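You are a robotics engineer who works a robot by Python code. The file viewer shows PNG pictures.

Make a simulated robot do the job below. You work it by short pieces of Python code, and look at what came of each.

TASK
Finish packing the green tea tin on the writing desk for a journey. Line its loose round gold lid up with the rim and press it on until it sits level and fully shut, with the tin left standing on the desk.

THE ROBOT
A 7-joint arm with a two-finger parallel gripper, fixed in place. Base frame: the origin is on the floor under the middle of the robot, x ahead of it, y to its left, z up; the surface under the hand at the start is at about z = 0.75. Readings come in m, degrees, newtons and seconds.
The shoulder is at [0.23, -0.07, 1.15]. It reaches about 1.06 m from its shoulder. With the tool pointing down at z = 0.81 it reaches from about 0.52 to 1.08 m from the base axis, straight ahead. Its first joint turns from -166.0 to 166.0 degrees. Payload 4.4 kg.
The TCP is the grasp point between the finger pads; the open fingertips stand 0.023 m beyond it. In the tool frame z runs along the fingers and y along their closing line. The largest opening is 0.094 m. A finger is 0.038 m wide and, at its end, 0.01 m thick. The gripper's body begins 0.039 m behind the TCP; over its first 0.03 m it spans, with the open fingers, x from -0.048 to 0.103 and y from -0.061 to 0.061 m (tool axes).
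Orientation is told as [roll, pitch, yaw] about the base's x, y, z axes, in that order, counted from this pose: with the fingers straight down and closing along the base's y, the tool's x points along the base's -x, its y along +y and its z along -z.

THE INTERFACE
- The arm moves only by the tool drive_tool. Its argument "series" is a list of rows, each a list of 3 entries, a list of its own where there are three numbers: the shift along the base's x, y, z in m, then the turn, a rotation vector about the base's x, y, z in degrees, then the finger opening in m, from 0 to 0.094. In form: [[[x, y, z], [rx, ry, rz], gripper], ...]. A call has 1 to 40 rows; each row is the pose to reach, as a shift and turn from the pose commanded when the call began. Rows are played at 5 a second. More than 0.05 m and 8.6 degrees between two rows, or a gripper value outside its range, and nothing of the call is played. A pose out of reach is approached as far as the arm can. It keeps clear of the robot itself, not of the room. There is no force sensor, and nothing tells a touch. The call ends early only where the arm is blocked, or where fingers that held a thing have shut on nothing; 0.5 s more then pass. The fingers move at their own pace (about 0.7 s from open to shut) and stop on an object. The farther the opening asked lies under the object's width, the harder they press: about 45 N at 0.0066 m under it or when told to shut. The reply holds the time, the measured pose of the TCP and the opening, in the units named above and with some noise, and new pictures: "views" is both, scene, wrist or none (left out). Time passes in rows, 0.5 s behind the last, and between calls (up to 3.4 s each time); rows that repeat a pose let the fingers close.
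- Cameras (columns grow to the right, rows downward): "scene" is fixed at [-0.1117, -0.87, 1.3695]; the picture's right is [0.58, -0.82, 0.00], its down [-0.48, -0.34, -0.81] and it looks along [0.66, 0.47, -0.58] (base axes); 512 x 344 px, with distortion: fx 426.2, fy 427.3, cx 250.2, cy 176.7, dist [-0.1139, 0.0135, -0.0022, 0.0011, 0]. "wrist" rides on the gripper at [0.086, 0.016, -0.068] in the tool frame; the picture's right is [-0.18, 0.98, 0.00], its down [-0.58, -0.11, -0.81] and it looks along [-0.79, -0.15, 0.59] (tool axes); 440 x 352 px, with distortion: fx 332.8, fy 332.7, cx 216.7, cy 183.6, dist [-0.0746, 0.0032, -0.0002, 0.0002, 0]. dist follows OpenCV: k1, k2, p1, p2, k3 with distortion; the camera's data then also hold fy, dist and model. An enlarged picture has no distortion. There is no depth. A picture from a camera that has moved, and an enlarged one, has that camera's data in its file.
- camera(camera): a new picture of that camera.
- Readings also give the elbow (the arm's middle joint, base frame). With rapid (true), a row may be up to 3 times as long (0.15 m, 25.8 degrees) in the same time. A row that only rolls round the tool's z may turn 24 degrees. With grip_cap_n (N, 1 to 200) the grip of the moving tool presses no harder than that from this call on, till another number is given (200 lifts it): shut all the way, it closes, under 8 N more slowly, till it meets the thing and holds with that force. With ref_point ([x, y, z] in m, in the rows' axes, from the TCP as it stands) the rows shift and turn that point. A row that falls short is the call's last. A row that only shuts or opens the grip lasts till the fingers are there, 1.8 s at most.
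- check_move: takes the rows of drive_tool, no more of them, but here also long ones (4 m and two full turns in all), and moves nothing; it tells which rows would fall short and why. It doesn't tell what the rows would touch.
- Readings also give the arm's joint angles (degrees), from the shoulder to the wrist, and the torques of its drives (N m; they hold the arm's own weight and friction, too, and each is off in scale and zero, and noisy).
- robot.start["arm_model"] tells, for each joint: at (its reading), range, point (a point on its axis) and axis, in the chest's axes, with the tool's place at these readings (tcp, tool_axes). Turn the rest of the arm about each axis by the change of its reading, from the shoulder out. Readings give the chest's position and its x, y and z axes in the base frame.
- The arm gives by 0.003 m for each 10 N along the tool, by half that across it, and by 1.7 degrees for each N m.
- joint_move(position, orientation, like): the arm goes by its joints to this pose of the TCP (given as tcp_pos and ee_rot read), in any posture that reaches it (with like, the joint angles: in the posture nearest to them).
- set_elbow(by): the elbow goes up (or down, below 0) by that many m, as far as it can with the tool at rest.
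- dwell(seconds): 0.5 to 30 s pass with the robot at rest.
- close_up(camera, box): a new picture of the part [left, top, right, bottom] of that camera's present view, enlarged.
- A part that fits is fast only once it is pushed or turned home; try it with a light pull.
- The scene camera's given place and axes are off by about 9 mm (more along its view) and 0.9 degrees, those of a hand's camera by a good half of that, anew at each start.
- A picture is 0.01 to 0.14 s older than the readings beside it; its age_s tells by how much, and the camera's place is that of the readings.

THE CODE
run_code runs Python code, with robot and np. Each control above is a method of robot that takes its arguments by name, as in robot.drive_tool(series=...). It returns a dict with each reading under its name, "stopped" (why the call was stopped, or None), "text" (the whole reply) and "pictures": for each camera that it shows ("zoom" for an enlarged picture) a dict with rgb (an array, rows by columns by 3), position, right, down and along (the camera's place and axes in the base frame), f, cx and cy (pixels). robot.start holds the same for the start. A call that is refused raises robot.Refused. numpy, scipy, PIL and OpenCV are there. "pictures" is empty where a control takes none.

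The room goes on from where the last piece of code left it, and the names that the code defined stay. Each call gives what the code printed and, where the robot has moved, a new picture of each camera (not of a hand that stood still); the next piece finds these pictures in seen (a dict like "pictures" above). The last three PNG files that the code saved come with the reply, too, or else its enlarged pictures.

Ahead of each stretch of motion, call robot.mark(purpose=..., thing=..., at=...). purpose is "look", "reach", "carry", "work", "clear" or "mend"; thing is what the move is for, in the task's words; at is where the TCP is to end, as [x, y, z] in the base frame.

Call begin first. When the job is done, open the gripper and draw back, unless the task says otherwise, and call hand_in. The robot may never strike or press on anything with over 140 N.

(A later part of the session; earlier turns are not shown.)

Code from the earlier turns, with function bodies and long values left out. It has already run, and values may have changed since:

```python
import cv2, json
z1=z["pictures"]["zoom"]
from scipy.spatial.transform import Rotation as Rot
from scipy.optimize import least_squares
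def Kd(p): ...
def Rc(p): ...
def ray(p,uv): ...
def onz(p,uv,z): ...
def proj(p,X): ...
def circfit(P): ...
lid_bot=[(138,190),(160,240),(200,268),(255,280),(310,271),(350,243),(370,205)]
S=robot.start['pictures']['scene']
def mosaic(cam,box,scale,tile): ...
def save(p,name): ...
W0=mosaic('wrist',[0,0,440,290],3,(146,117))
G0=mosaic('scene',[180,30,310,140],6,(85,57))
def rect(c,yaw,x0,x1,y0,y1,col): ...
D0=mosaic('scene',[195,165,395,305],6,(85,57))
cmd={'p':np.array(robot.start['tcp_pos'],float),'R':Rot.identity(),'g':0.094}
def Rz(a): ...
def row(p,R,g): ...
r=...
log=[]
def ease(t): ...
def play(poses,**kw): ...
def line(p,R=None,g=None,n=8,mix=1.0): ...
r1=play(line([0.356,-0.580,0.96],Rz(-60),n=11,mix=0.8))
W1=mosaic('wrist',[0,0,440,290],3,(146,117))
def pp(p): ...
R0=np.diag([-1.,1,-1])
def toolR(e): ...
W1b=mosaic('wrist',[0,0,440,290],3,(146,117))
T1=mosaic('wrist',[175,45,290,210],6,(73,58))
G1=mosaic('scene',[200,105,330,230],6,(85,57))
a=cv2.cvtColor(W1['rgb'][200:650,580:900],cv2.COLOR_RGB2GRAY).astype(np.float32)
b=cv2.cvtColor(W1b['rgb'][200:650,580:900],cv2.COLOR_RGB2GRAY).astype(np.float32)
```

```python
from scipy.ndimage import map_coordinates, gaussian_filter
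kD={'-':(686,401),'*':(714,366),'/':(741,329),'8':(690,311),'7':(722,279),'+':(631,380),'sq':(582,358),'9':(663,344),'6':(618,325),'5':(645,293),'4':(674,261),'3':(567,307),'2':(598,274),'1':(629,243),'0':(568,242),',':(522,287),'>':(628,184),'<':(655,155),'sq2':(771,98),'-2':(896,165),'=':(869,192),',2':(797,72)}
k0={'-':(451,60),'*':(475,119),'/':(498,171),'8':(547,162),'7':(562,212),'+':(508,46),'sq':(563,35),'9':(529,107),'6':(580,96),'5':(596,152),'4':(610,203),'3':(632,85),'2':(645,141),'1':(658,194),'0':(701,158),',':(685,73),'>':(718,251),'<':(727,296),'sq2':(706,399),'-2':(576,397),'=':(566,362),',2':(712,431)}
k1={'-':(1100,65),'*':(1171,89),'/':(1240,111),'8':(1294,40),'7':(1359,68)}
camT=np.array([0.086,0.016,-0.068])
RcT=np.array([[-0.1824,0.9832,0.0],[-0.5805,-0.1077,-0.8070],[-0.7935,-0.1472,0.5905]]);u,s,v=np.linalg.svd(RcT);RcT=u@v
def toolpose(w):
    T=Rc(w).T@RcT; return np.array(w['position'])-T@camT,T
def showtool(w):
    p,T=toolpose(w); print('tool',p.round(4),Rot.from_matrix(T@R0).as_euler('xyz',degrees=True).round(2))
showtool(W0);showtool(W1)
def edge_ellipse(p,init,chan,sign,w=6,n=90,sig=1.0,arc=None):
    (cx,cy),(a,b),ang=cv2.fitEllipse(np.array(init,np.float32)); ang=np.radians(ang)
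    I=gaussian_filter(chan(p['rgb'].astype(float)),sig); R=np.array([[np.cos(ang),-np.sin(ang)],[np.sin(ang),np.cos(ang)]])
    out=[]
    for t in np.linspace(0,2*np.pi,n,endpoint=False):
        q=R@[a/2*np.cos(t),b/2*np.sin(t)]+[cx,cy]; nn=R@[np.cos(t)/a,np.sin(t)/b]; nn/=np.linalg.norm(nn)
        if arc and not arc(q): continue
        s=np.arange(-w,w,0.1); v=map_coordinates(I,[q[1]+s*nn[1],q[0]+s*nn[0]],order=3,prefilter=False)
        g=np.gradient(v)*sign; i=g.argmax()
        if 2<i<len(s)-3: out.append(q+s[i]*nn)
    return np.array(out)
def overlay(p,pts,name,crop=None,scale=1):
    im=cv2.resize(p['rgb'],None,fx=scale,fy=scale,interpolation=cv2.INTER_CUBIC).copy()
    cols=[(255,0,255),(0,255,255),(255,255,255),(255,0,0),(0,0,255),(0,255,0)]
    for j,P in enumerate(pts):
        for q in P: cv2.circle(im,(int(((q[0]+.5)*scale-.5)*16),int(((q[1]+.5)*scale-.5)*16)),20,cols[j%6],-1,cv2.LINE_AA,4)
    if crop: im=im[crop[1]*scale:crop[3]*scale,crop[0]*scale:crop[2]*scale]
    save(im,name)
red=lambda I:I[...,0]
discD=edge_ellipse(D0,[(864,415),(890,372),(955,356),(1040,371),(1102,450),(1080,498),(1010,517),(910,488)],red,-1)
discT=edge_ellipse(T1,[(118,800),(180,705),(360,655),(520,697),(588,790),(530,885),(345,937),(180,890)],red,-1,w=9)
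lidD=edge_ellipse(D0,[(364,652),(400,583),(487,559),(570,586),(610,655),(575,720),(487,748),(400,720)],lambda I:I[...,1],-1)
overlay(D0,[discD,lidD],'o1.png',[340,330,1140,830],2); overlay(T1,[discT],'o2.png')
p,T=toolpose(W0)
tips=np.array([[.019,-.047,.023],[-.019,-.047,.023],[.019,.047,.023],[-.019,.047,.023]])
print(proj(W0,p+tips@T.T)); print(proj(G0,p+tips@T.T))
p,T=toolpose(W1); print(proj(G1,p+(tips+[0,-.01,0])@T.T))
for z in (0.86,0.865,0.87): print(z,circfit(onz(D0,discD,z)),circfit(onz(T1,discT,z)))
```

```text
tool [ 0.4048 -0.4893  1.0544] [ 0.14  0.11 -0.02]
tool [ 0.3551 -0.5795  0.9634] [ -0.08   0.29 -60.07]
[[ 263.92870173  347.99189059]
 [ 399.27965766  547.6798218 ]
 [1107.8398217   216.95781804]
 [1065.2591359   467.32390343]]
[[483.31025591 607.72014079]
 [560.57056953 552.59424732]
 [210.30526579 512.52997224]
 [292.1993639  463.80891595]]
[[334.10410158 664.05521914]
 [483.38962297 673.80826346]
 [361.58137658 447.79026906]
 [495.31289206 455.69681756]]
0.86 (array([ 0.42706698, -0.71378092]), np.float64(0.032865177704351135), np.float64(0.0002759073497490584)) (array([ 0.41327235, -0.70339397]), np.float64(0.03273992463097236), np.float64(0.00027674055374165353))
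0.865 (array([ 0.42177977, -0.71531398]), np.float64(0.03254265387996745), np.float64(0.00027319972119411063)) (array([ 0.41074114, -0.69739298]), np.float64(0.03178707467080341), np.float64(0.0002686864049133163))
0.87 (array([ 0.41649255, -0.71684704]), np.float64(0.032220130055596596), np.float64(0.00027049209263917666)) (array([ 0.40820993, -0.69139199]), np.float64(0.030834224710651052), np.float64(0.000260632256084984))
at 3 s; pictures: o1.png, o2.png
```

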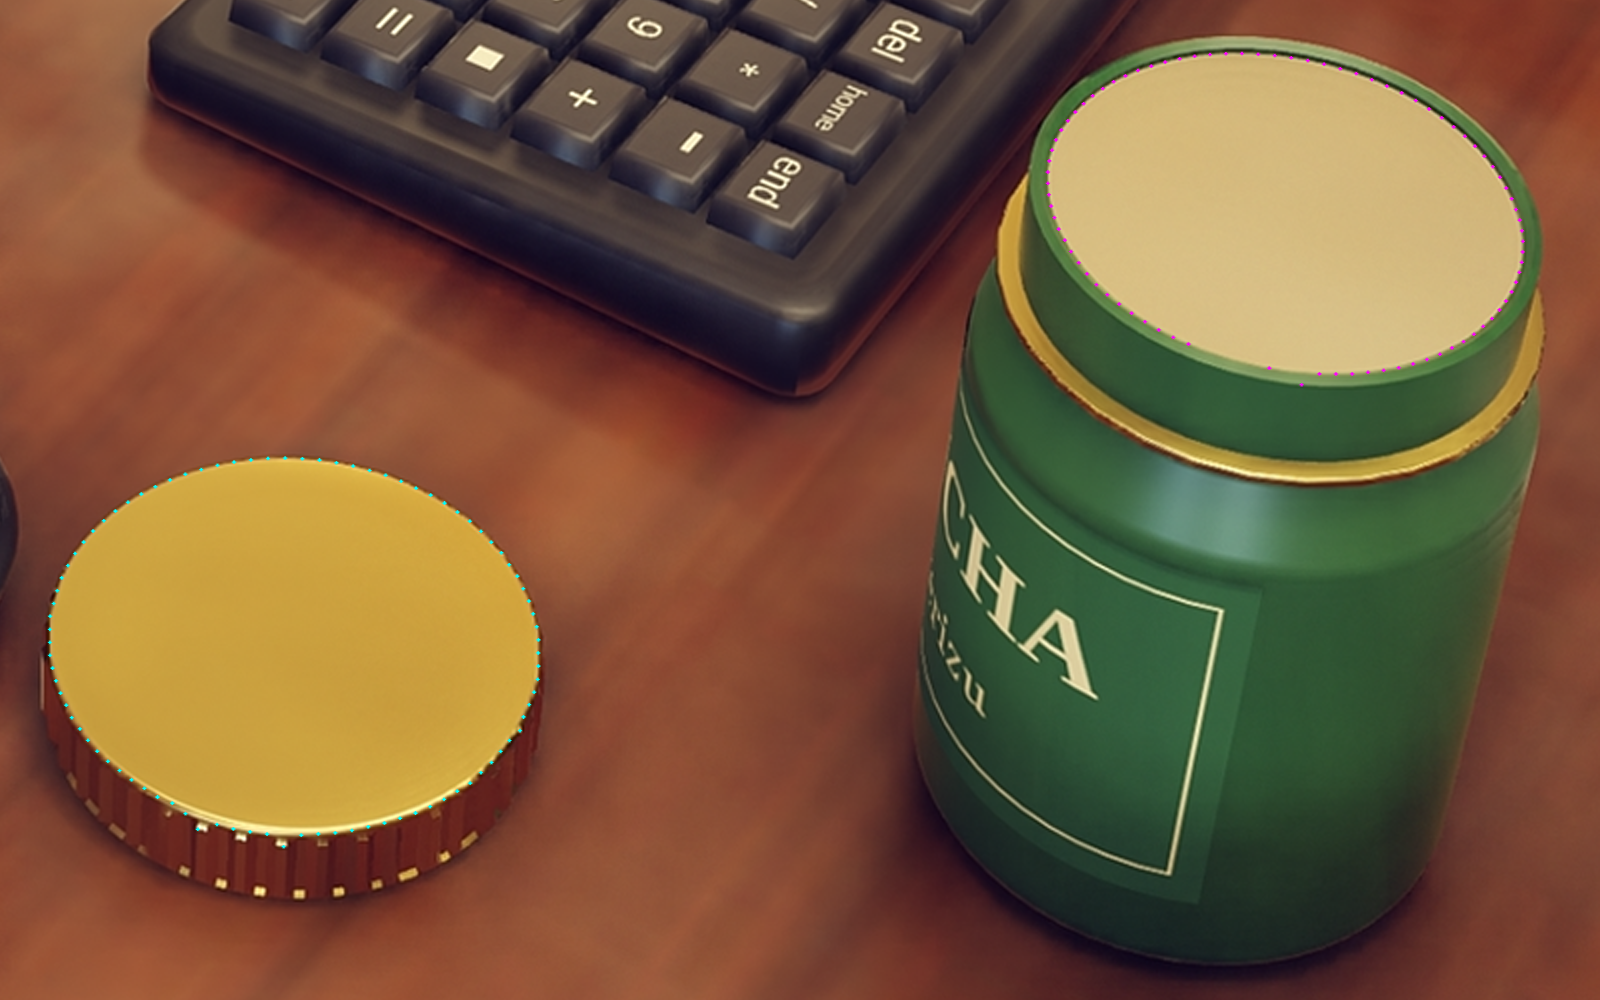

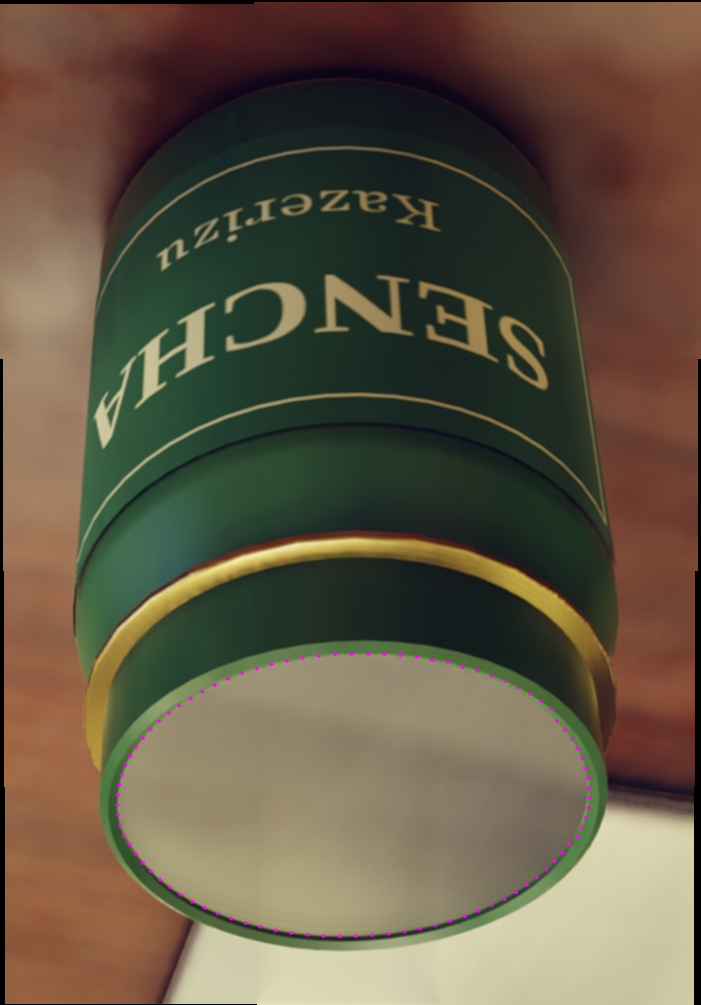

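```python
class BA:
    def __init__(s): s.names={}; s.x0=[]; s.sig=[]; s.fs=[]
    def var(s,n,v,sig=np.inf):
        v=np.atleast_1d(np.array(v,float)); s.names[n]=slice(len(s.x0),len(s.x0)+len(v)); s.x0+=list(v); s.sig+=list(np.broadcast_to(sig,v.shape))
    def get(s,x): return {n:x[i] for n,i in s.names.items()}
    def add(s,n,f): s.fs.append((n,f))
    def res(s,x):
        V=s.get(x); return np.concatenate([np.ravel(f(V)) for n,f in s.fs]+[(x-np.array(s.x0))/np.array(s.sig)])
    def solve(s,show=()):
        r=least_squares(s.res,np.array(s.x0),x_scale=1e-3,loss='soft_l1',f_scale=2.0,max_nfev=60); s.V=s.get(r.x)
        C=np.linalg.pinv(r.jac.T@r.jac); s.sd=s.get(np.sqrt(np.diag(C))); s.C=C
        for n in show: print(n,s.V[n].round(4),'+-',s.sd[n].round(4))
        print({n:round(float(np.sqrt(np.mean(np.ravel(f(s.V))**2))),2) for n,f in s.fs})
        return s.V
rv=lambda v:cv2.Rodrigues(np.array(v,float))[0]
def mkcam(p,pos,R): return {'f':p['f'],'cx':p['cx'],'cy':p['cy'],'position':pos,'right':R[0],'down':R[1],'along':R[2],'R':R,'rgb':p.get('rgb')}
RS=Rc(S)
def scam(V,p): return mkcam(p,S['position']+V['sp'],RS@rv(V['sr']).T)
poses={0:toolpose(W0),1:toolpose(W1)}
def tool(V,i):
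    p,T=poses[i]; return p+V['dp%d'%i],rv(V['dr%d'%i])@T
def tcam(V,p): return mkcam(p,camT+V['wp'],RcT@rv(V['wr']).T)
def wcam(V,p,i):
    q,T=tool(V,i); c=tcam(V,p); return mkcam(p,q+T@c['position'],c['R']@T.T)
def pj(c,X):
    Y=(np.array(X,float).reshape(-1,3)-c['position'])@c['R'].T; return Y[:,:2]/Y[:,2:]*c['f']+[c['cx'],c['cy']]
def bp(c,uv,z):
    uv=np.array(uv,float).reshape(-1,2); r=np.c_[(uv-[c['cx'],c['cy']])/c['f'],np.ones(len(uv))]@c['R']
    return c['position']+r*((z-c['position'][2])/r[:,2])[:,None]
def cres(c,uv,xy,z,r):
    P=bp(c,uv,z); d=P[:,:2]-xy; n=np.linalg.norm(d,axis=1); u=d/n[:,None]
    Q=np.c_[xy+u*r,np.full(len(n),z)]; q=pj(c,Q); t=pj(c,Q+np.c_[-u[:,1],u[:,0],0*n]*1e-4)-q; t/=np.linalg.norm(t,axis=1)[:,None]
    e=np.array(uv)-q; return e[:,0]*t[:,1]-e[:,1]*t[:,0]
def tw(V,i,X):
    q,T=tool(V,i); return q+np.array(X,float)@T.T
def screws(V):
    x,z,a,b=V['scr']; return np.array([[x,a,z],[x,b,z],[x,-b,z],[x,-a,z]])
def fscr(V):
    a,y,z=V['fs']; return np.array([[a,y,z],[-a,y,z]])
def pads(V):
    x,y,z,zt=V['pad']; return np.array([[x,-y,z],[-x,-y,z],[x,y,z],[-x,y,z],[x,y,zt],[x,-y,zt]])
def build():
    B=BA()
    B.var('sp',[0,0,0],0.007);B.var('sr',[0,0,0],0.011);B.var('wp',[0,0,0],0.004);B.var('wr',[0,0,0],0.007)
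    for i in poses: B.var('dp%d'%i,[0,0,0],0.0006);B.var('dr%d'%i,[0,0,0],0.0015)
    B.var('scr',[0.025,-0.047,0.045,0.025],0.02);B.var('fs',[0.01,-0.064,-0.028],0.02);B.var('pad',[0.019,0.0472,0.023,-0.023],[0.0004,0.0005,0.0004,0.003])
    B.var('kz',[0.77])
    for k in kD: B.var('k'+k,onz(D0,[kD[k]],0.77)[0])
    KK=lambda V,d:np.array([V['k'+k] for k in d]); B.KK=KK
    B.add('kD',lambda V:(pj(scam(V,D0),KK(V,kD))-list(kD.values()))/1.0)
    B.add('k0',lambda V:(pj(wcam(V,W0,0),KK(V,k0))-list(k0.values()))/1.0)
    B.add('k1',lambda V:(pj(wcam(V,W1,1),KK(V,k1))-list(k1.values()))/1.0)
    B.add('kz',lambda V:(KK(V,kD)[:,2]-V['kz'])/0.003)
    B.add('scrG',lambda V:(pj(scam(V,G0),tw(V,0,screws(V)))-[(255,301),(309,316),(446,356),(504,373)])/1.0)
    B.add('scrW',lambda V:(pj(tcam(V,W0),screws(V)[:3])-[(1193,795),(884,818),(231,866)])/3.0)
    B.add('fs0',lambda V:(pj(scam(V,G0),tw(V,0,fscr(V)))-[(617,430),(658,402)])/1.0)
    B.add('fs1',lambda V:(pj(scam(V,G1),tw(V,1,fscr(V)))-[(432,521),(516,526)])/1.0)
    B.add('padW',lambda V:(pj(tcam(V,W0),pads(V)[[0,1,2,4,5]])-[(225,323),(364,522),(1060,187),(1213,573),(50,692)])/3.0)
    B.add('padG',lambda V:(pj(scam(V,G0),tw(V,0,pads(V)[[2,3,4]]))-[(260,524),(338,478),(256,352)])/2.0)
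    B.var('tin',[0.42,-0.71]);B.var('disc',[0.86,0.0328]);B.var('lid',[0.352,-0.599]);B.var('lidtop',[0.765,0.0378],[0.02,0.01])
    B.add('discD',lambda V:cres(scam(V,D0),discD,V['tin'],*V['disc'])/2.5)
    B.add('discT',lambda V:cres(wcam(V,T1,1),discT,V['tin'],*V['disc'])/4)
    B.add('lidD',lambda V:cres(scam(V,D0),lidD,V['lid'],*V['lidtop'])/2.5)
    B.add('lid1',lambda V:cres(wcam(V,W1,1),[(586,19),(620,30),(652,33),(690,28),(715,19)],V['lid'],*V['lidtop'])/2)
    B.var('desk',[0.75],0.02);B.var('lidr',[0.0385],0.003)
    B.add('lidbot',lambda V:cres(scam(V,z1),lid_bot,V['lid'],V['desk'][0],V['lidr'][0])/1.5)
    return B
SHOW=['sp','sr','wp','wr','scr','fs','pad','kz','tin','disc','lid','lidtop','desk','lidr']
B=build(); V=B.solve(SHOW+['dp0','dr0','dp1','dr1'])
```

```text
sp [-0.0013  0.0115 -0.0039] +- [0.003  0.0024 0.0025]
sr [ 0.0055 -0.0031  0.0058] +- [0.0024 0.0021 0.0032]
wp [-0.0013  0.0045 -0.0043] +- [0.0006 0.0003 0.0007]
wr [-0.0014 -0.0017 -0.0009] +- [0.0017 0.0024 0.0028]
scr [ 0.0263 -0.0479  0.0395  0.0217] +- [0.0006 0.0007 0.0003 0.0002]
fs [ 0.0099 -0.0628 -0.0329] +- [0.0002 0.0006 0.0006]
pad [ 0.0189  0.048   0.0231 -0.0278] +- [0.0002 0.0003 0.0004 0.0006]
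kz [0.7718] +- [0.0021]
tin [ 0.4174 -0.6991] +- [0.0008 0.0012]
disc [0.8673 0.0324] +- [0.0011 0.0002]
lid [ 0.3501 -0.5817] +- [0.0008 0.0008]
lidtop [0.7641 0.0377] +- [0.0017 0.0002]
desk [0.7502] +- [0.0019]
lidr [0.0385] +- [0.0004]
dp0 [-0.0002 -0.0002  0.    ] +- [0.0005 0.0005 0.0005]
dr0 [-0.0008  0.      0.0001] +- [0.0014 0.0013 0.0014]
dp1 [0.0002 0.0002 0.    ] +- [0.0005 0.0005 0.0005]
dr1 [-0.0003 -0.0004 -0.0001] +- [0.0014 0.0013 0.0014]
{'kD': 0.49, 'k0': 0.53, 'k1': 0.3, 'kz': 0.42, 'scrG': 0.35, 'scrW': 0.27, 'fs0': 0.32, 'fs1': 0.19, 'padW': 1.65, 'padG': 1.4, 'discD': 0.28, 'discT': 0.36, 'lidD': 0.44, 'lid1': 0.31, 'lidbot': 0.26}
at 3 s; pictures: none, as the robot has not moved
```

```python
robot.mark(purpose="reach",thing="gold lid",at=[0.350,-0.582,0.776])
r2=play(line([0.3505,-0.582,0.803],n=8,mix=0.9))
W2=mosaic('wrist',[0,0,440,290],3,(146,117)); save(W2,'W2.png'); showtool(W2)
G2=mosaic('scene',[215,190,335,305],6,(85,57)); save(G2,'G2.png')
```

```text
cmd [ 0.3505 -0.582   0.803 ] [  0.   0. -60.]
time: 5.4
tcp_pos: [0.3487, -0.5796, 0.8032]
ee_rot: [0.0, 0.3, -60.1]
width: 0.0941
joint angles: [72.4, 55.4, -5.4, 114.3, 22.6, 11.4, -37.5]
joint torques: [0.55, -35.73, -0.18, -4.13, 0.07, -0.36, 0.29]
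elbow: [0.348, -0.4605, 1.3804]
joints allow a turn about the tool's z of: [250.0, -220.0]
chest position: [0.23, -0.0014, 1.1505]
chest axes: [[1.0, 0.0, -0.001], [0.0, 1.0, 0.0013], [0.001, -0.0013, 1.0]] None
tool [ 0.35   -0.5813  0.8045] [-4.000e-02  3.500e-01 -6.014e+01]
at 5 s; pictures: scene, wrist, W2.png, G2.png
```

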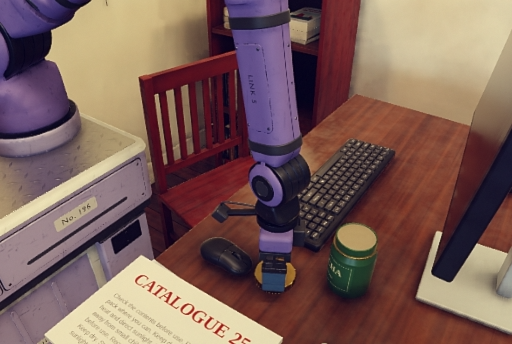

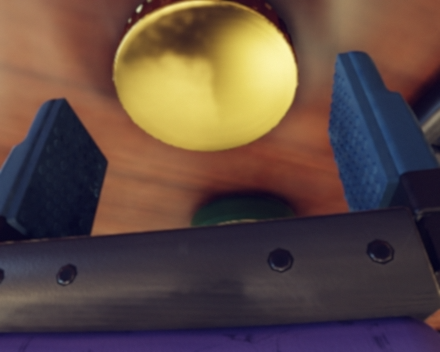

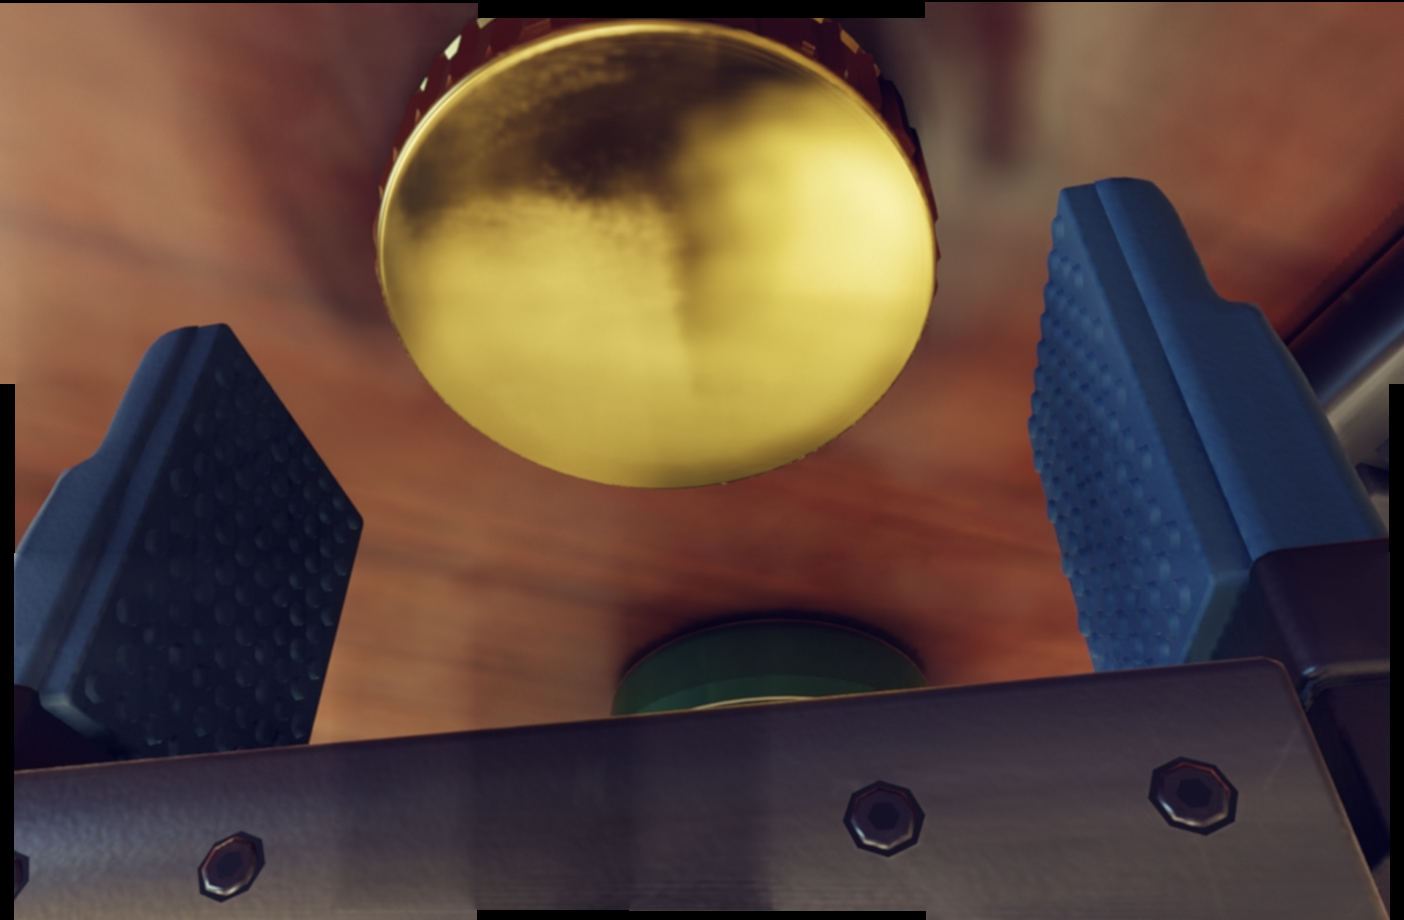

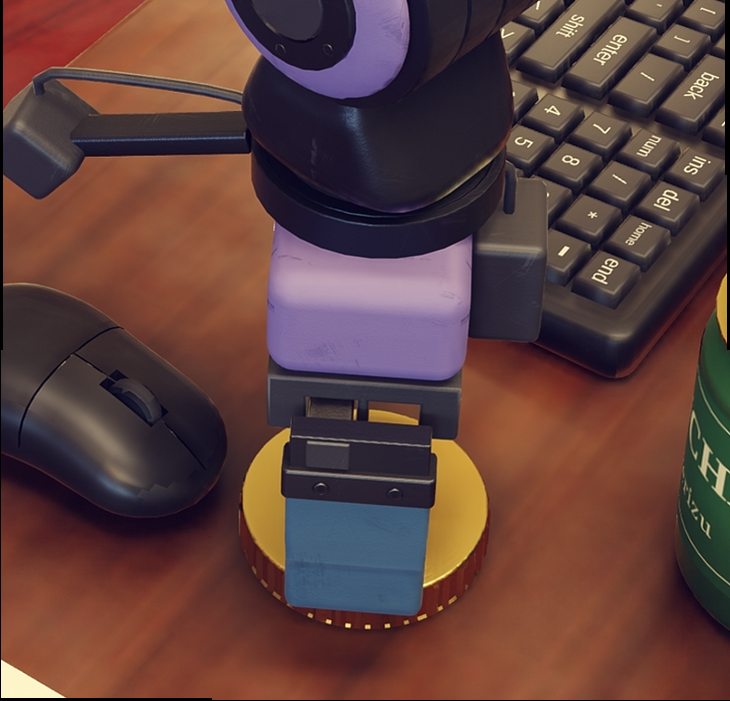

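```python
poses[2]=toolpose(W2)
green=lambda I:I[...,1]
lid2=edge_ellipse(W2,[(379,240),(440,105),(660,23),(860,100),(936,260),(860,420),(660,488),(450,408)],green,-1,w=8)
tinb2=[(614,700),(640,664),(700,632),(775,620),(850,630),(905,657),(922,678)]
tinb1=[(125,182),(180,125),(250,92),(340,78),(420,90),(490,125),(540,180)]
tinbD=[(800,725),(820,765),(860,794),(925,811),(980,805),(1025,788),(1050,765)]
def build2():
    B=build()
    B.add('lid2',lambda V:cres(wcam(V,W2,2),lid2,V['lid'],*V['lidtop'])/3)
    B.add('fs2',lambda V:(pj(scam(V,G2),tw(V,2,fscr(V)))-[(321,488),(395,493)])/1.0)
    B.var('tinb',[0.039,0.002],[0.003,0.002])
    B.add('tb2',lambda V:cres(wcam(V,W2,2),tinb2,V['tin'],V['desk'][0]+V['tinb'][1],V['tinb'][0])/4)
    B.add('tb1',lambda V:cres(wcam(V,T1,1),tinb1,V['tin'],V['desk'][0]+V['tinb'][1],V['tinb'][0])/5)
    B.add('tbD',lambda V:cres(scam(V,D0),tinbD,V['tin'],V['desk'][0]+V['tinb'][1],V['tinb'][0])/3)
    return B
B=build2(); V=B.solve(SHOW+['tinb','dp0','dr0','dp1','dr1','dp2','dr2'])
q,T=tool(V,2); print('lid top in tool',T.T@(np.r_[V['lid'],V['lidtop'][0]]-q))
def circ(xy,z,r,n=72):
    t=np.linspace(0,2*np.pi,n,endpoint=False); return np.c_[xy[0]+r*np.cos(t),xy[1]+r*np.sin(t),np.full(n,z)]
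c=wcam(V,W2,2); overlay(W2,[lid2,pj(c,circ(V['lid'],V['desk'][0],V['lidr'][0])),pj(tcam(V,W2),pads(V)),pj(c,circ(V['tin'],V['desk'][0]+V['tinb'][1],V['tinb'][0]))],'o1.png')
# neck and bead
rimT=[(100,800),(130,722),(230,662),(360,641),(480,661),(575,722),(607,795),(560,880),(470,930),(345,950),(220,930),(135,875)]
neckbase=[(110,700),(170,615),(260,571),(355,558),(450,570),(540,617),(590,685)]
beadout=[(84,722),(110,635),(200,565),(355,531),(500,562),(585,630),(616,715)]
c=wcam(V,T1,1)
for n,P in (('rim',rimT),('neckbase',neckbase),('bead',beadout)):
    s=least_squares(lambda x:cres(c,P,V['tin'],*x),[0.86,0.036],x_scale=1e-3); print(n,s.x.round(4),s.fun.round(1))
```

```text
sp [-0.0013  0.0125 -0.0037] +- [0.002  0.0021 0.0017]
sr [ 0.0035 -0.0039  0.0055] +- [0.002  0.0018 0.003 ]
wp [-0.0008  0.0045 -0.0045] +- [0.0005 0.0003 0.0007]
wr [-0.0021 -0.0037 -0.0015] +- [0.0015 0.0019 0.0027]
scr [ 0.0268 -0.0482  0.0394  0.0217] +- [0.0004 0.0006 0.0002 0.0002]
fs [ 0.01   -0.0626 -0.0329] +- [0.0001 0.0004 0.0006]
pad [ 0.019   0.0481  0.0231 -0.0278] +- [0.0002 0.0003 0.0004 0.0006]
kz [0.7716] +- [0.0014]
tin [ 0.4175 -0.6993] +- [0.0006 0.0007]
disc [0.8678 0.0324] +- [0.0007 0.0001]
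lid [ 0.3506 -0.5821] +- [0.0005 0.0005]
lidtop [0.7641 0.0376] +- [0.0009 0.0001]
desk [0.7504] +- [0.0011]
lidr [0.0385] +- [0.0004]
tinb [0.0393 0.0028] +- [0.0005 0.0009]
dp0 [-0.0001 -0.0003 -0.0001] +- [0.0005 0.0005 0.0005]
dr0 [-0.0017 -0.      0.0003] +- [0.0014 0.0013 0.0014]
dp1 [0.0002 0.0001 0.0001] +- [0.0004 0.0004 0.0004]
dr1 [-0.0004 -0.0006 -0.0003] +- [0.0013 0.0012 0.0013]
dp2 [-0.0001  0.0002 -0.    ] +- [0.0004 0.0004 0.0005]
dr2 [ 0.0005 -0.0004  0.0002] +- [0.0014 0.0014 0.0014]
{'kD': 0.5, 'k0': 0.53, 'k1': 0.31, 'kz': 0.45, 'scrG': 0.35, 'scrW': 0.25, 'fs0': 0.3, 'fs1': 0.2, 'padW': 1.8, 'padG': 1.37, 'discD': 0.28, 'discT': 0.33, 'lidD': 0.46, 'lid1': 0.33, 'lidbot': 0.29, 'lid2': 0.63, 'fs2': 0.42, 'tb2': 0.47, 'tb1': 0.49, 'tbD': 1.45}
lid top in tool [-0.00142733  0.00013355  0.0403556 ]
rim [0.8684 0.035 ] [ 0.  -4.1 -1.9 -0.4  1.9  4.3 -0.7 -0.7 -1.  -0.7 -0.4  2.7]
neckbase [0.8535 0.0345] [-0.3  0.1 -1.2 -0.7 -0.2  3.  -0.9]
bead [0.8524 0.0379] [-1.  -1.6 -2.3 -2.7  2.   6.7 -1.9]
at 5 s; pictures: o1.png
```

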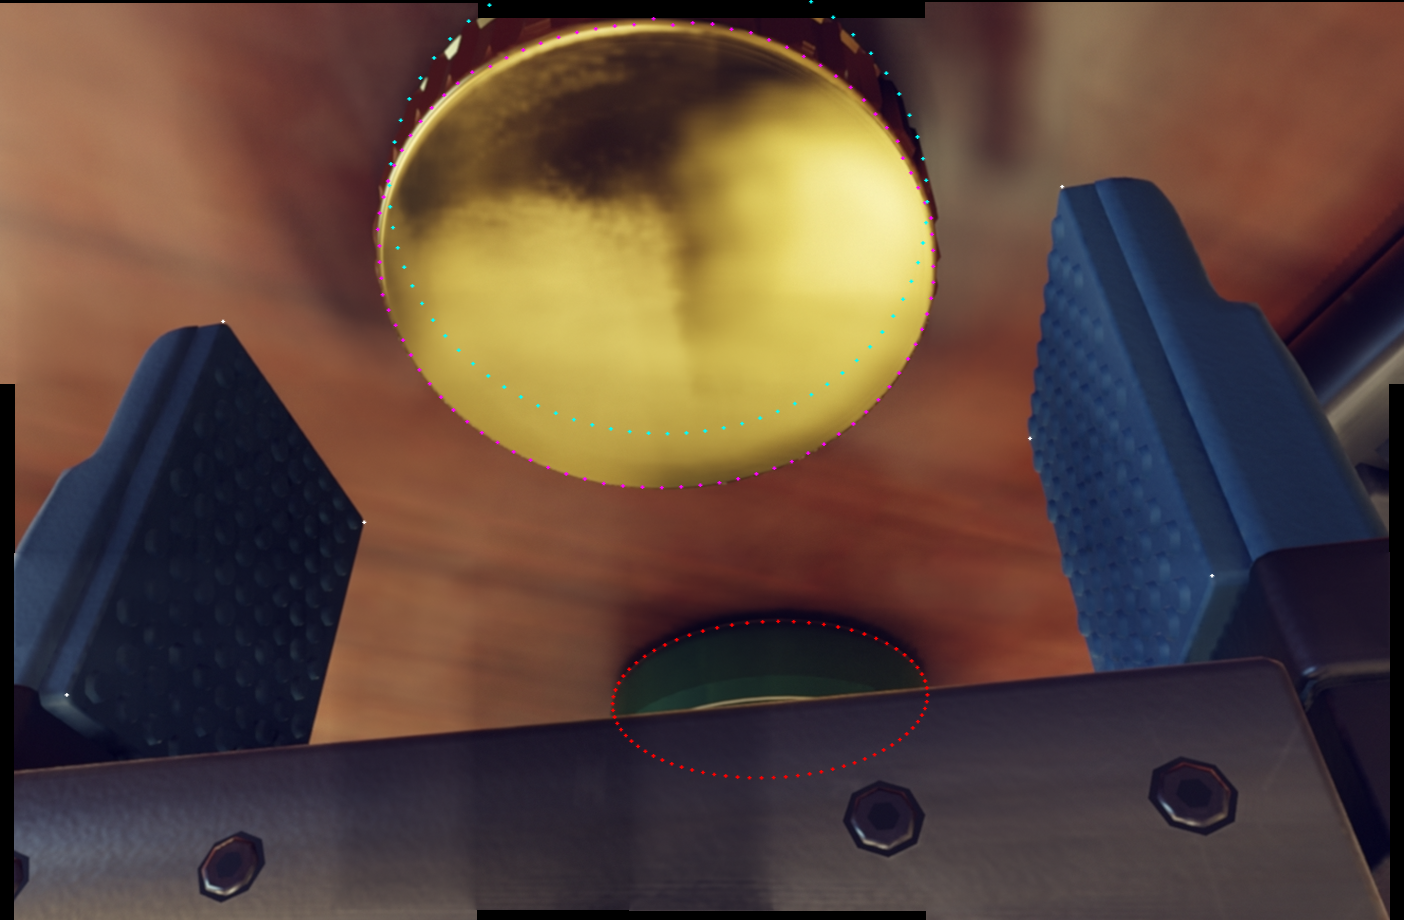

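```python
robot.mark(purpose="reach",thing="gold lid",at=[0.3512,-0.583,0.775])
P=line([0.3512,-0.5829,0.7750],n=4)
P+= [(P[-1][0],P[-1][1],0.066)]*2
r3=play(P)
W3=mosaic('wrist',[0,0,440,290],3,(146,117)); save(W3,'W3.png'); showtool(W3)
G3=mosaic('scene',[215,190,335,305],6,(85,57)); save(G3,'G3.png')
```

```text
cmd [ 0.3512 -0.5829  0.775 ] [  0.   0. -60.]
time: 7.3
tcp_pos: [0.3493, -0.5797, 0.7768]
ee_rot: [-0.1, 0.4, -60.1]
width: 0.0744
joint angles: [73.2, 58.6, -4.4, 112.8, 22.6, 9.5, -37.7]
joint torques: [0.13, -35.21, 0.24, -4.1, 0.19, -0.39, 0.34]
elbow: [0.347, -0.4723, 1.3564]
joints allow a turn about the tool's z of: [250.0, -220.0]
chest position: [0.23, -0.0014, 1.1505]
chest axes: [[1.0, 0.0, -0.001], [0.0, 1.0, 0.0013], [0.001, -0.0013, 1.0]] None
tool [ 0.3492 -0.5819  0.7757] [ 1.000e-02  3.200e-01 -6.021e+01]
at 7 s; pictures: scene, wrist, W3.png, G3.png
```

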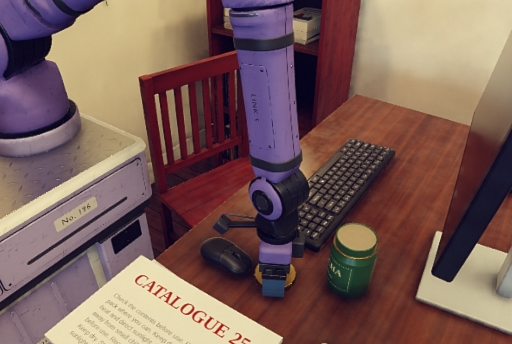

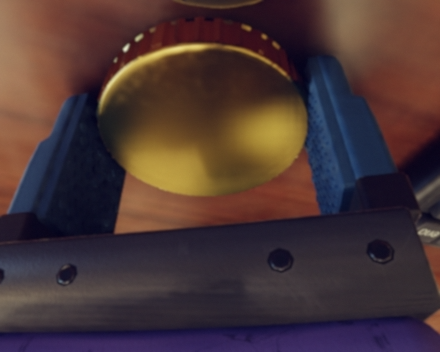

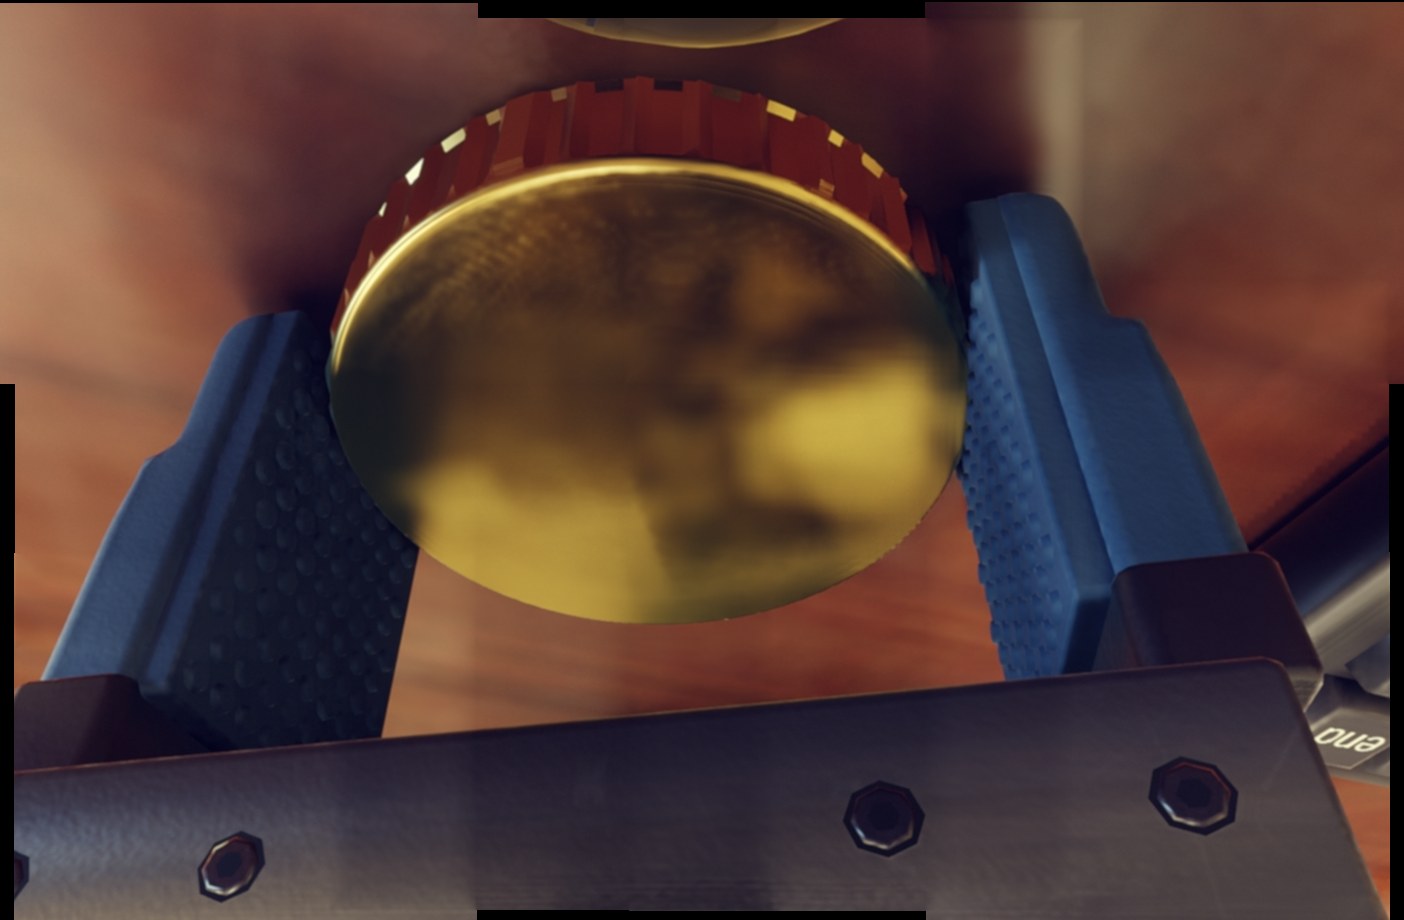

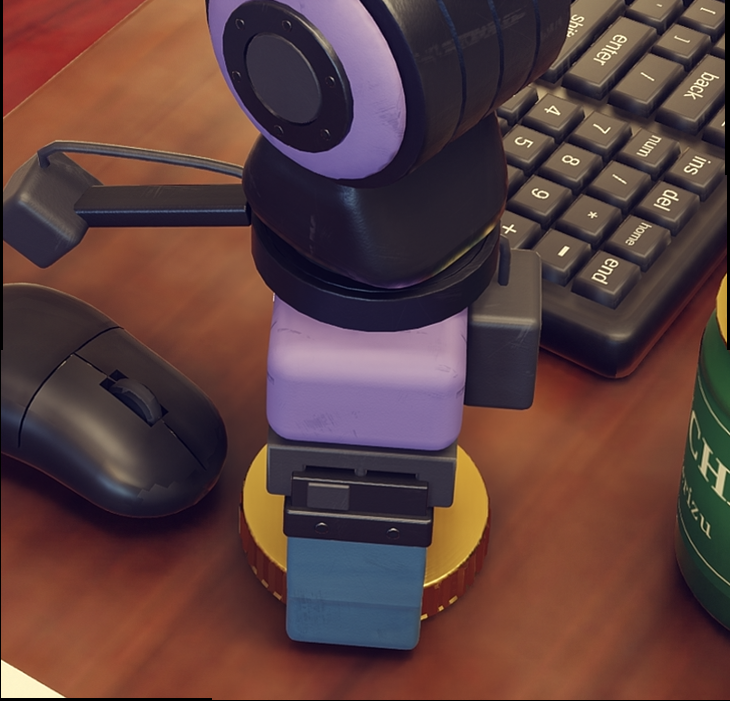

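```python
poses[3]=toolpose(W3)
lid3init=[(331,390),(400,238),(640,158),(880,232),(966,390),(900,542),(665,624),(420,546)]
yel=lambda I:I[...,1]-I[...,2]
def lidedge(W):
    a=edge_ellipse(W,lid3init,green,-1,w=10,arc=lambda q:q[1]<350 and q[0]<900)
    b=edge_ellipse(W,lid3init,yel,-1,w=10,arc=lambda q:q[1]>480 and q[0]>420)
    return np.r_[a,b]
lid3=lidedge(W3)
lidb3=[(380,205),(407,172),(442,141),(487,112),(552,90),(596,80),(640,76),(683,80),(740,89),(770,100),(835,129),(868,154),(903,187)]
def build3():
    B=build2()
    B.var('lid3',[0.3506,-0.582])
    B.add('lid3',lambda V:cres(wcam(V,W3,3),lid3,V['lid3'],*V['lidtop'])/3)
    B.add('lidb3',lambda V:cres(wcam(V,W3,3),lidb3,V['lid3'],V['desk'][0],V['lidr'][0])/4)
    B.add('lidG3',lambda V:cres(scam(V,G3),[(243,508),(250,470),(262,449),(255,548),(282,579),(428,587),(465,565),(488,520),(480,478),(462,452)],V['lid3'],*V['lidtop'])/2)
    B.add('fs3',lambda V:(pj(scam(V,G3),tw(V,3,fscr(V)+[0,(0.0941-0.0744)/2,0]))-[(321,527),(393,532)])/1.0)
    return B
B=build3(); V=B.solve(SHOW+['lid3','dp3','dr3'])
q,T=tool(V,3); print('lid top in tool',T.T@(np.r_[V['lid3'],V['lidtop'][0]]-q),'bottom',T.T@(np.r_[V['lid3'],V['desk'][0]]-q))
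overlay(W3,[lid3,pj(wcam(V,W3,3),circ(V['lid3'],V['desk'][0],V['lidr'][0]))],'o1.png')
def bez(P,n,mix=0.8):
    P=np.array(P,float); t=np.linspace(0,1,400)[:,None]
    C=(1-t)**3*P[0]+3*(1-t)**2*t*P[1]+3*(1-t)*t**2*P[2]+t**3*P[3]
    L=np.r_[0,np.cumsum(np.linalg.norm(np.diff(C,axis=0),axis=1))]; u=np.arange(1,n+1)/n; s=(mix*ease(u)+(1-mix)*u)*L[-1]
    return np.c_[[np.interp(s,L,C[:,k]) for k in range(3)]].T
goal=np.r_[V['tin']-(V['lid3']-q[:2])+[0.0008,-0.0005],0.903]
a=cmd['p']; path=bez([a,[a[0],a[1],0.94],[a[0]*.5+goal[0]*.5,a[1]*.5+goal[1]*.5,0.95],goal],13)
for p in path: print(p.round(4),'gap to tin',round(np.linalg.norm(p[:2]-V['tin'])-0.08,3),'lid bottom over rim',round(p[2]-0.0255-0.8684,3))
```

```text
sp [-0.0025  0.0127 -0.0025] +- [0.0018 0.0021 0.0016]
sr [ 0.0027 -0.0034  0.0043] +- [0.0019 0.0017 0.003 ]
wp [-0.0006  0.0044 -0.0046] +- [0.0004 0.0003 0.0006]
wr [-0.0028 -0.0039 -0.0017] +- [0.0014 0.0017 0.0027]
scr [ 0.0271 -0.0485  0.0394  0.0216] +- [0.0004 0.0006 0.0002 0.0002]
fs [ 0.01   -0.0623 -0.0331] +- [0.0001 0.0004 0.0006]
pad [ 0.019   0.0482  0.0231 -0.0279] +- [0.0002 0.0003 0.0004 0.0006]
kz [0.7707] +- [0.0014]
tin [ 0.4175 -0.6997] +- [0.0006 0.0006]
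disc [0.8675 0.0325] +- [0.0007 0.0001]
lid [ 0.3504 -0.5823] +- [0.0004 0.0005]
lidtop [0.7635 0.0378] +- [0.0007 0.0001]
desk [0.7497] +- [0.0009]
lidr [0.0383] +- [0.0003]
lid3 [ 0.3501 -0.5825] +- [0.0005 0.0005]
dp3 [0.0005 0.0004 0.0005] +- [0.0004 0.0004 0.0005]
dr3 [-0.      0.0008 -0.0001] +- [0.0014 0.0015 0.0015]
{'kD': 0.5, 'k0': 0.53, 'k1': 0.32, 'kz': 0.47, 'scrG': 0.44, 'scrW': 0.32, 'fs0': 0.35, 'fs1': 0.24, 'padW': 1.89, 'padG': 1.31, 'discD': 0.28, 'discT': 0.32, 'lidD': 0.44, 'lid1': 0.35, 'lidbot': 0.47, 'lid2': 0.64, 'fs2': 0.84, 'tb2': 0.48, 'tb1': 0.46, 'tbD': 1.44, 'lid3': 0.71, 'lidb3': 0.29, 'lidG3': 1.29, 'fs3': 1.13}
lid top in tool [-0.00112903 -0.00010575  0.01273353] bottom [-1.21022899e-03 -9.87365099e-05  2.65419013e-02]
[ 0.3512 -0.5829  0.7819] gap to tin 0.054 lid bottom over rim -0.112
[ 0.3514 -0.5832  0.7945] gap to tin 0.054 lid bottom over rim -0.099
[ 0.3518 -0.584   0.8123] gap to tin 0.053 lid bottom over rim -0.082
[ 0.353  -0.586   0.8344] gap to tin 0.051 lid bottom over rim -0.06
[ 0.3553 -0.5901  0.8595] gap to tin 0.046 lid bottom over rim -0.034
[ 0.3596 -0.5976  0.8858] gap to tin 0.037 lid bottom over rim -0.008
[ 0.3671 -0.6106  0.9098] gap to tin 0.022 lid bottom over rim 0.016
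[ 0.3785 -0.6305  0.9249] gap to tin -0.0 lid bottom over rim 0.031
[ 0.391  -0.6524  0.9268] gap to tin -0.026 lid bottom over rim 0.033
[ 0.4017 -0.671   0.921 ] gap to tin -0.047 lid bottom over rim 0.027
[ 0.4097 -0.685   0.9134] gap to tin -0.063 lid bottom over rim 0.019
[ 0.4151 -0.6943  0.9068] gap to tin -0.074 lid bottom over rim 0.013
[ 0.4179 -0.6993  0.903 ] gap to tin -0.079 lid bottom over rim 0.009
at 7 s; pictures: o1.png
```

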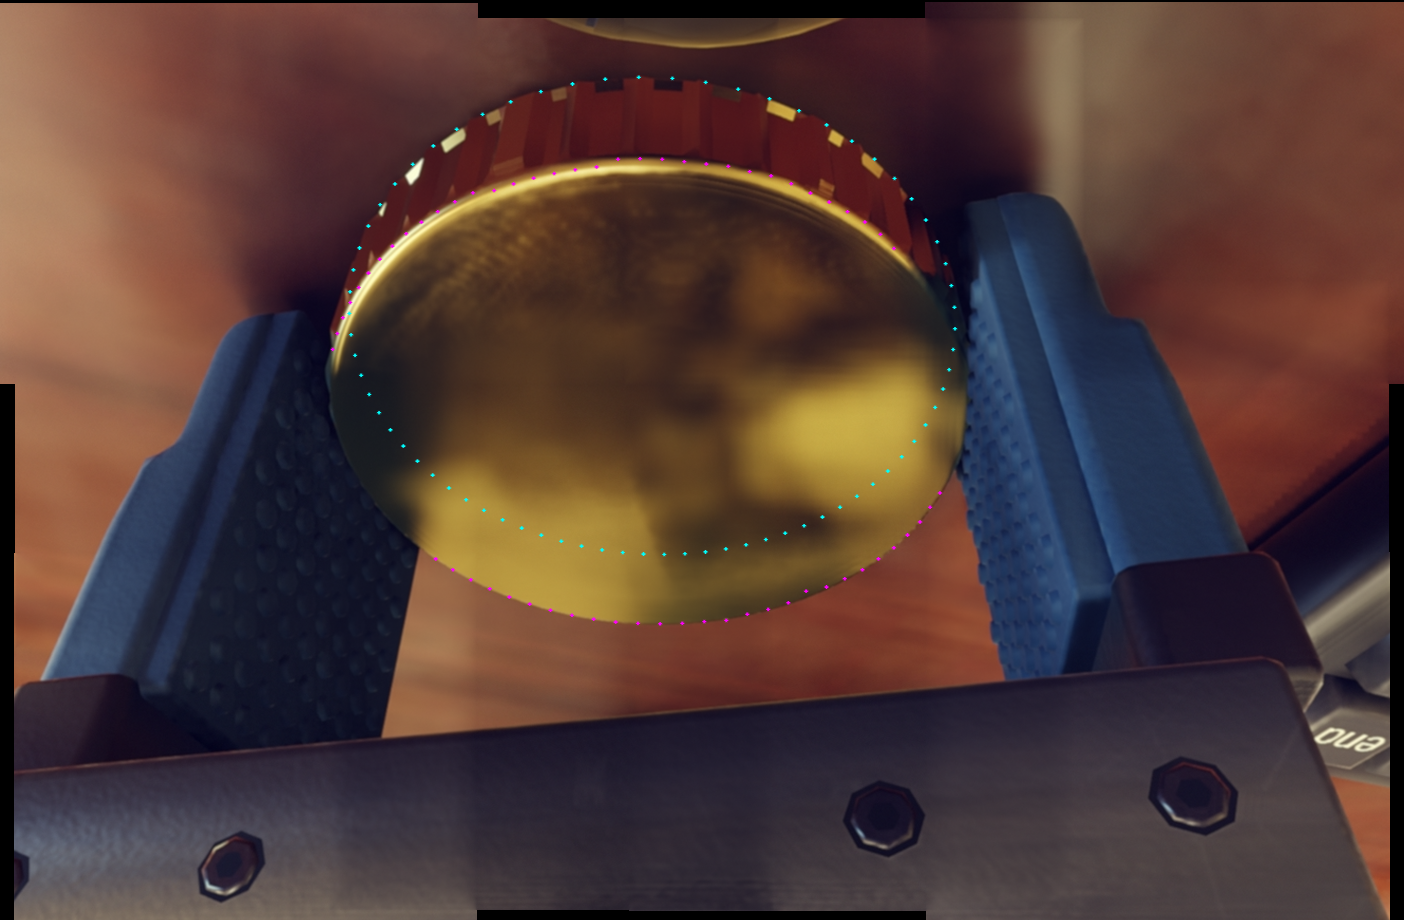

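```python
goal=np.array([0.4179,-0.6993,0.903])
path=bez([a,[a[0],a[1],0.94],[a[0]*.2+goal[0]*.8,a[1]*.2+goal[1]*.8,0.962],goal],14)
robot.mark(purpose="carry",thing="gold lid",at=goal.tolist())
r4=play([(p,cmd['R'],0.066) for p in path])
W4=mosaic('wrist',[0,0,440,290],3,(146,117)); save(W4,'W4.png'); showtool(W4)
G4=mosaic('scene',[305,165,410,305],6,(85,57)); save(G4,'G4.png')
```

```text
cmd [ 0.4179 -0.6993  0.903 ] [  0.   0. -60.]
time: 10.5
tcp_pos: [0.4167, -0.6979, 0.9044]
ee_rot: [-0.1, 0.0, -60.0]
width: 0.0744
joint angles: [63.5, 52.6, -14.3, 95.2, 20.2, 34.6, -29.0]
joint torques: [0.83, -38.62, -1.81, -8.15, 0.19, -0.27, 0.31]
elbow: [0.3992, -0.4269, 1.4032]
joints allow a turn about the tool's z of: [230.0, -200.0]
chest position: [0.2301, -0.0015, 1.1505]
chest axes: [[1.0, 0.0, -0.0011], [0.0, 1.0, 0.0014], [0.0011, -0.0014, 1.0]] None
tool [ 0.4166 -0.6997  0.9052] [ 1.000e-02  5.000e-02 -6.021e+01]
at 10 s; pictures: scene, wrist, W4.png, G4.png
```

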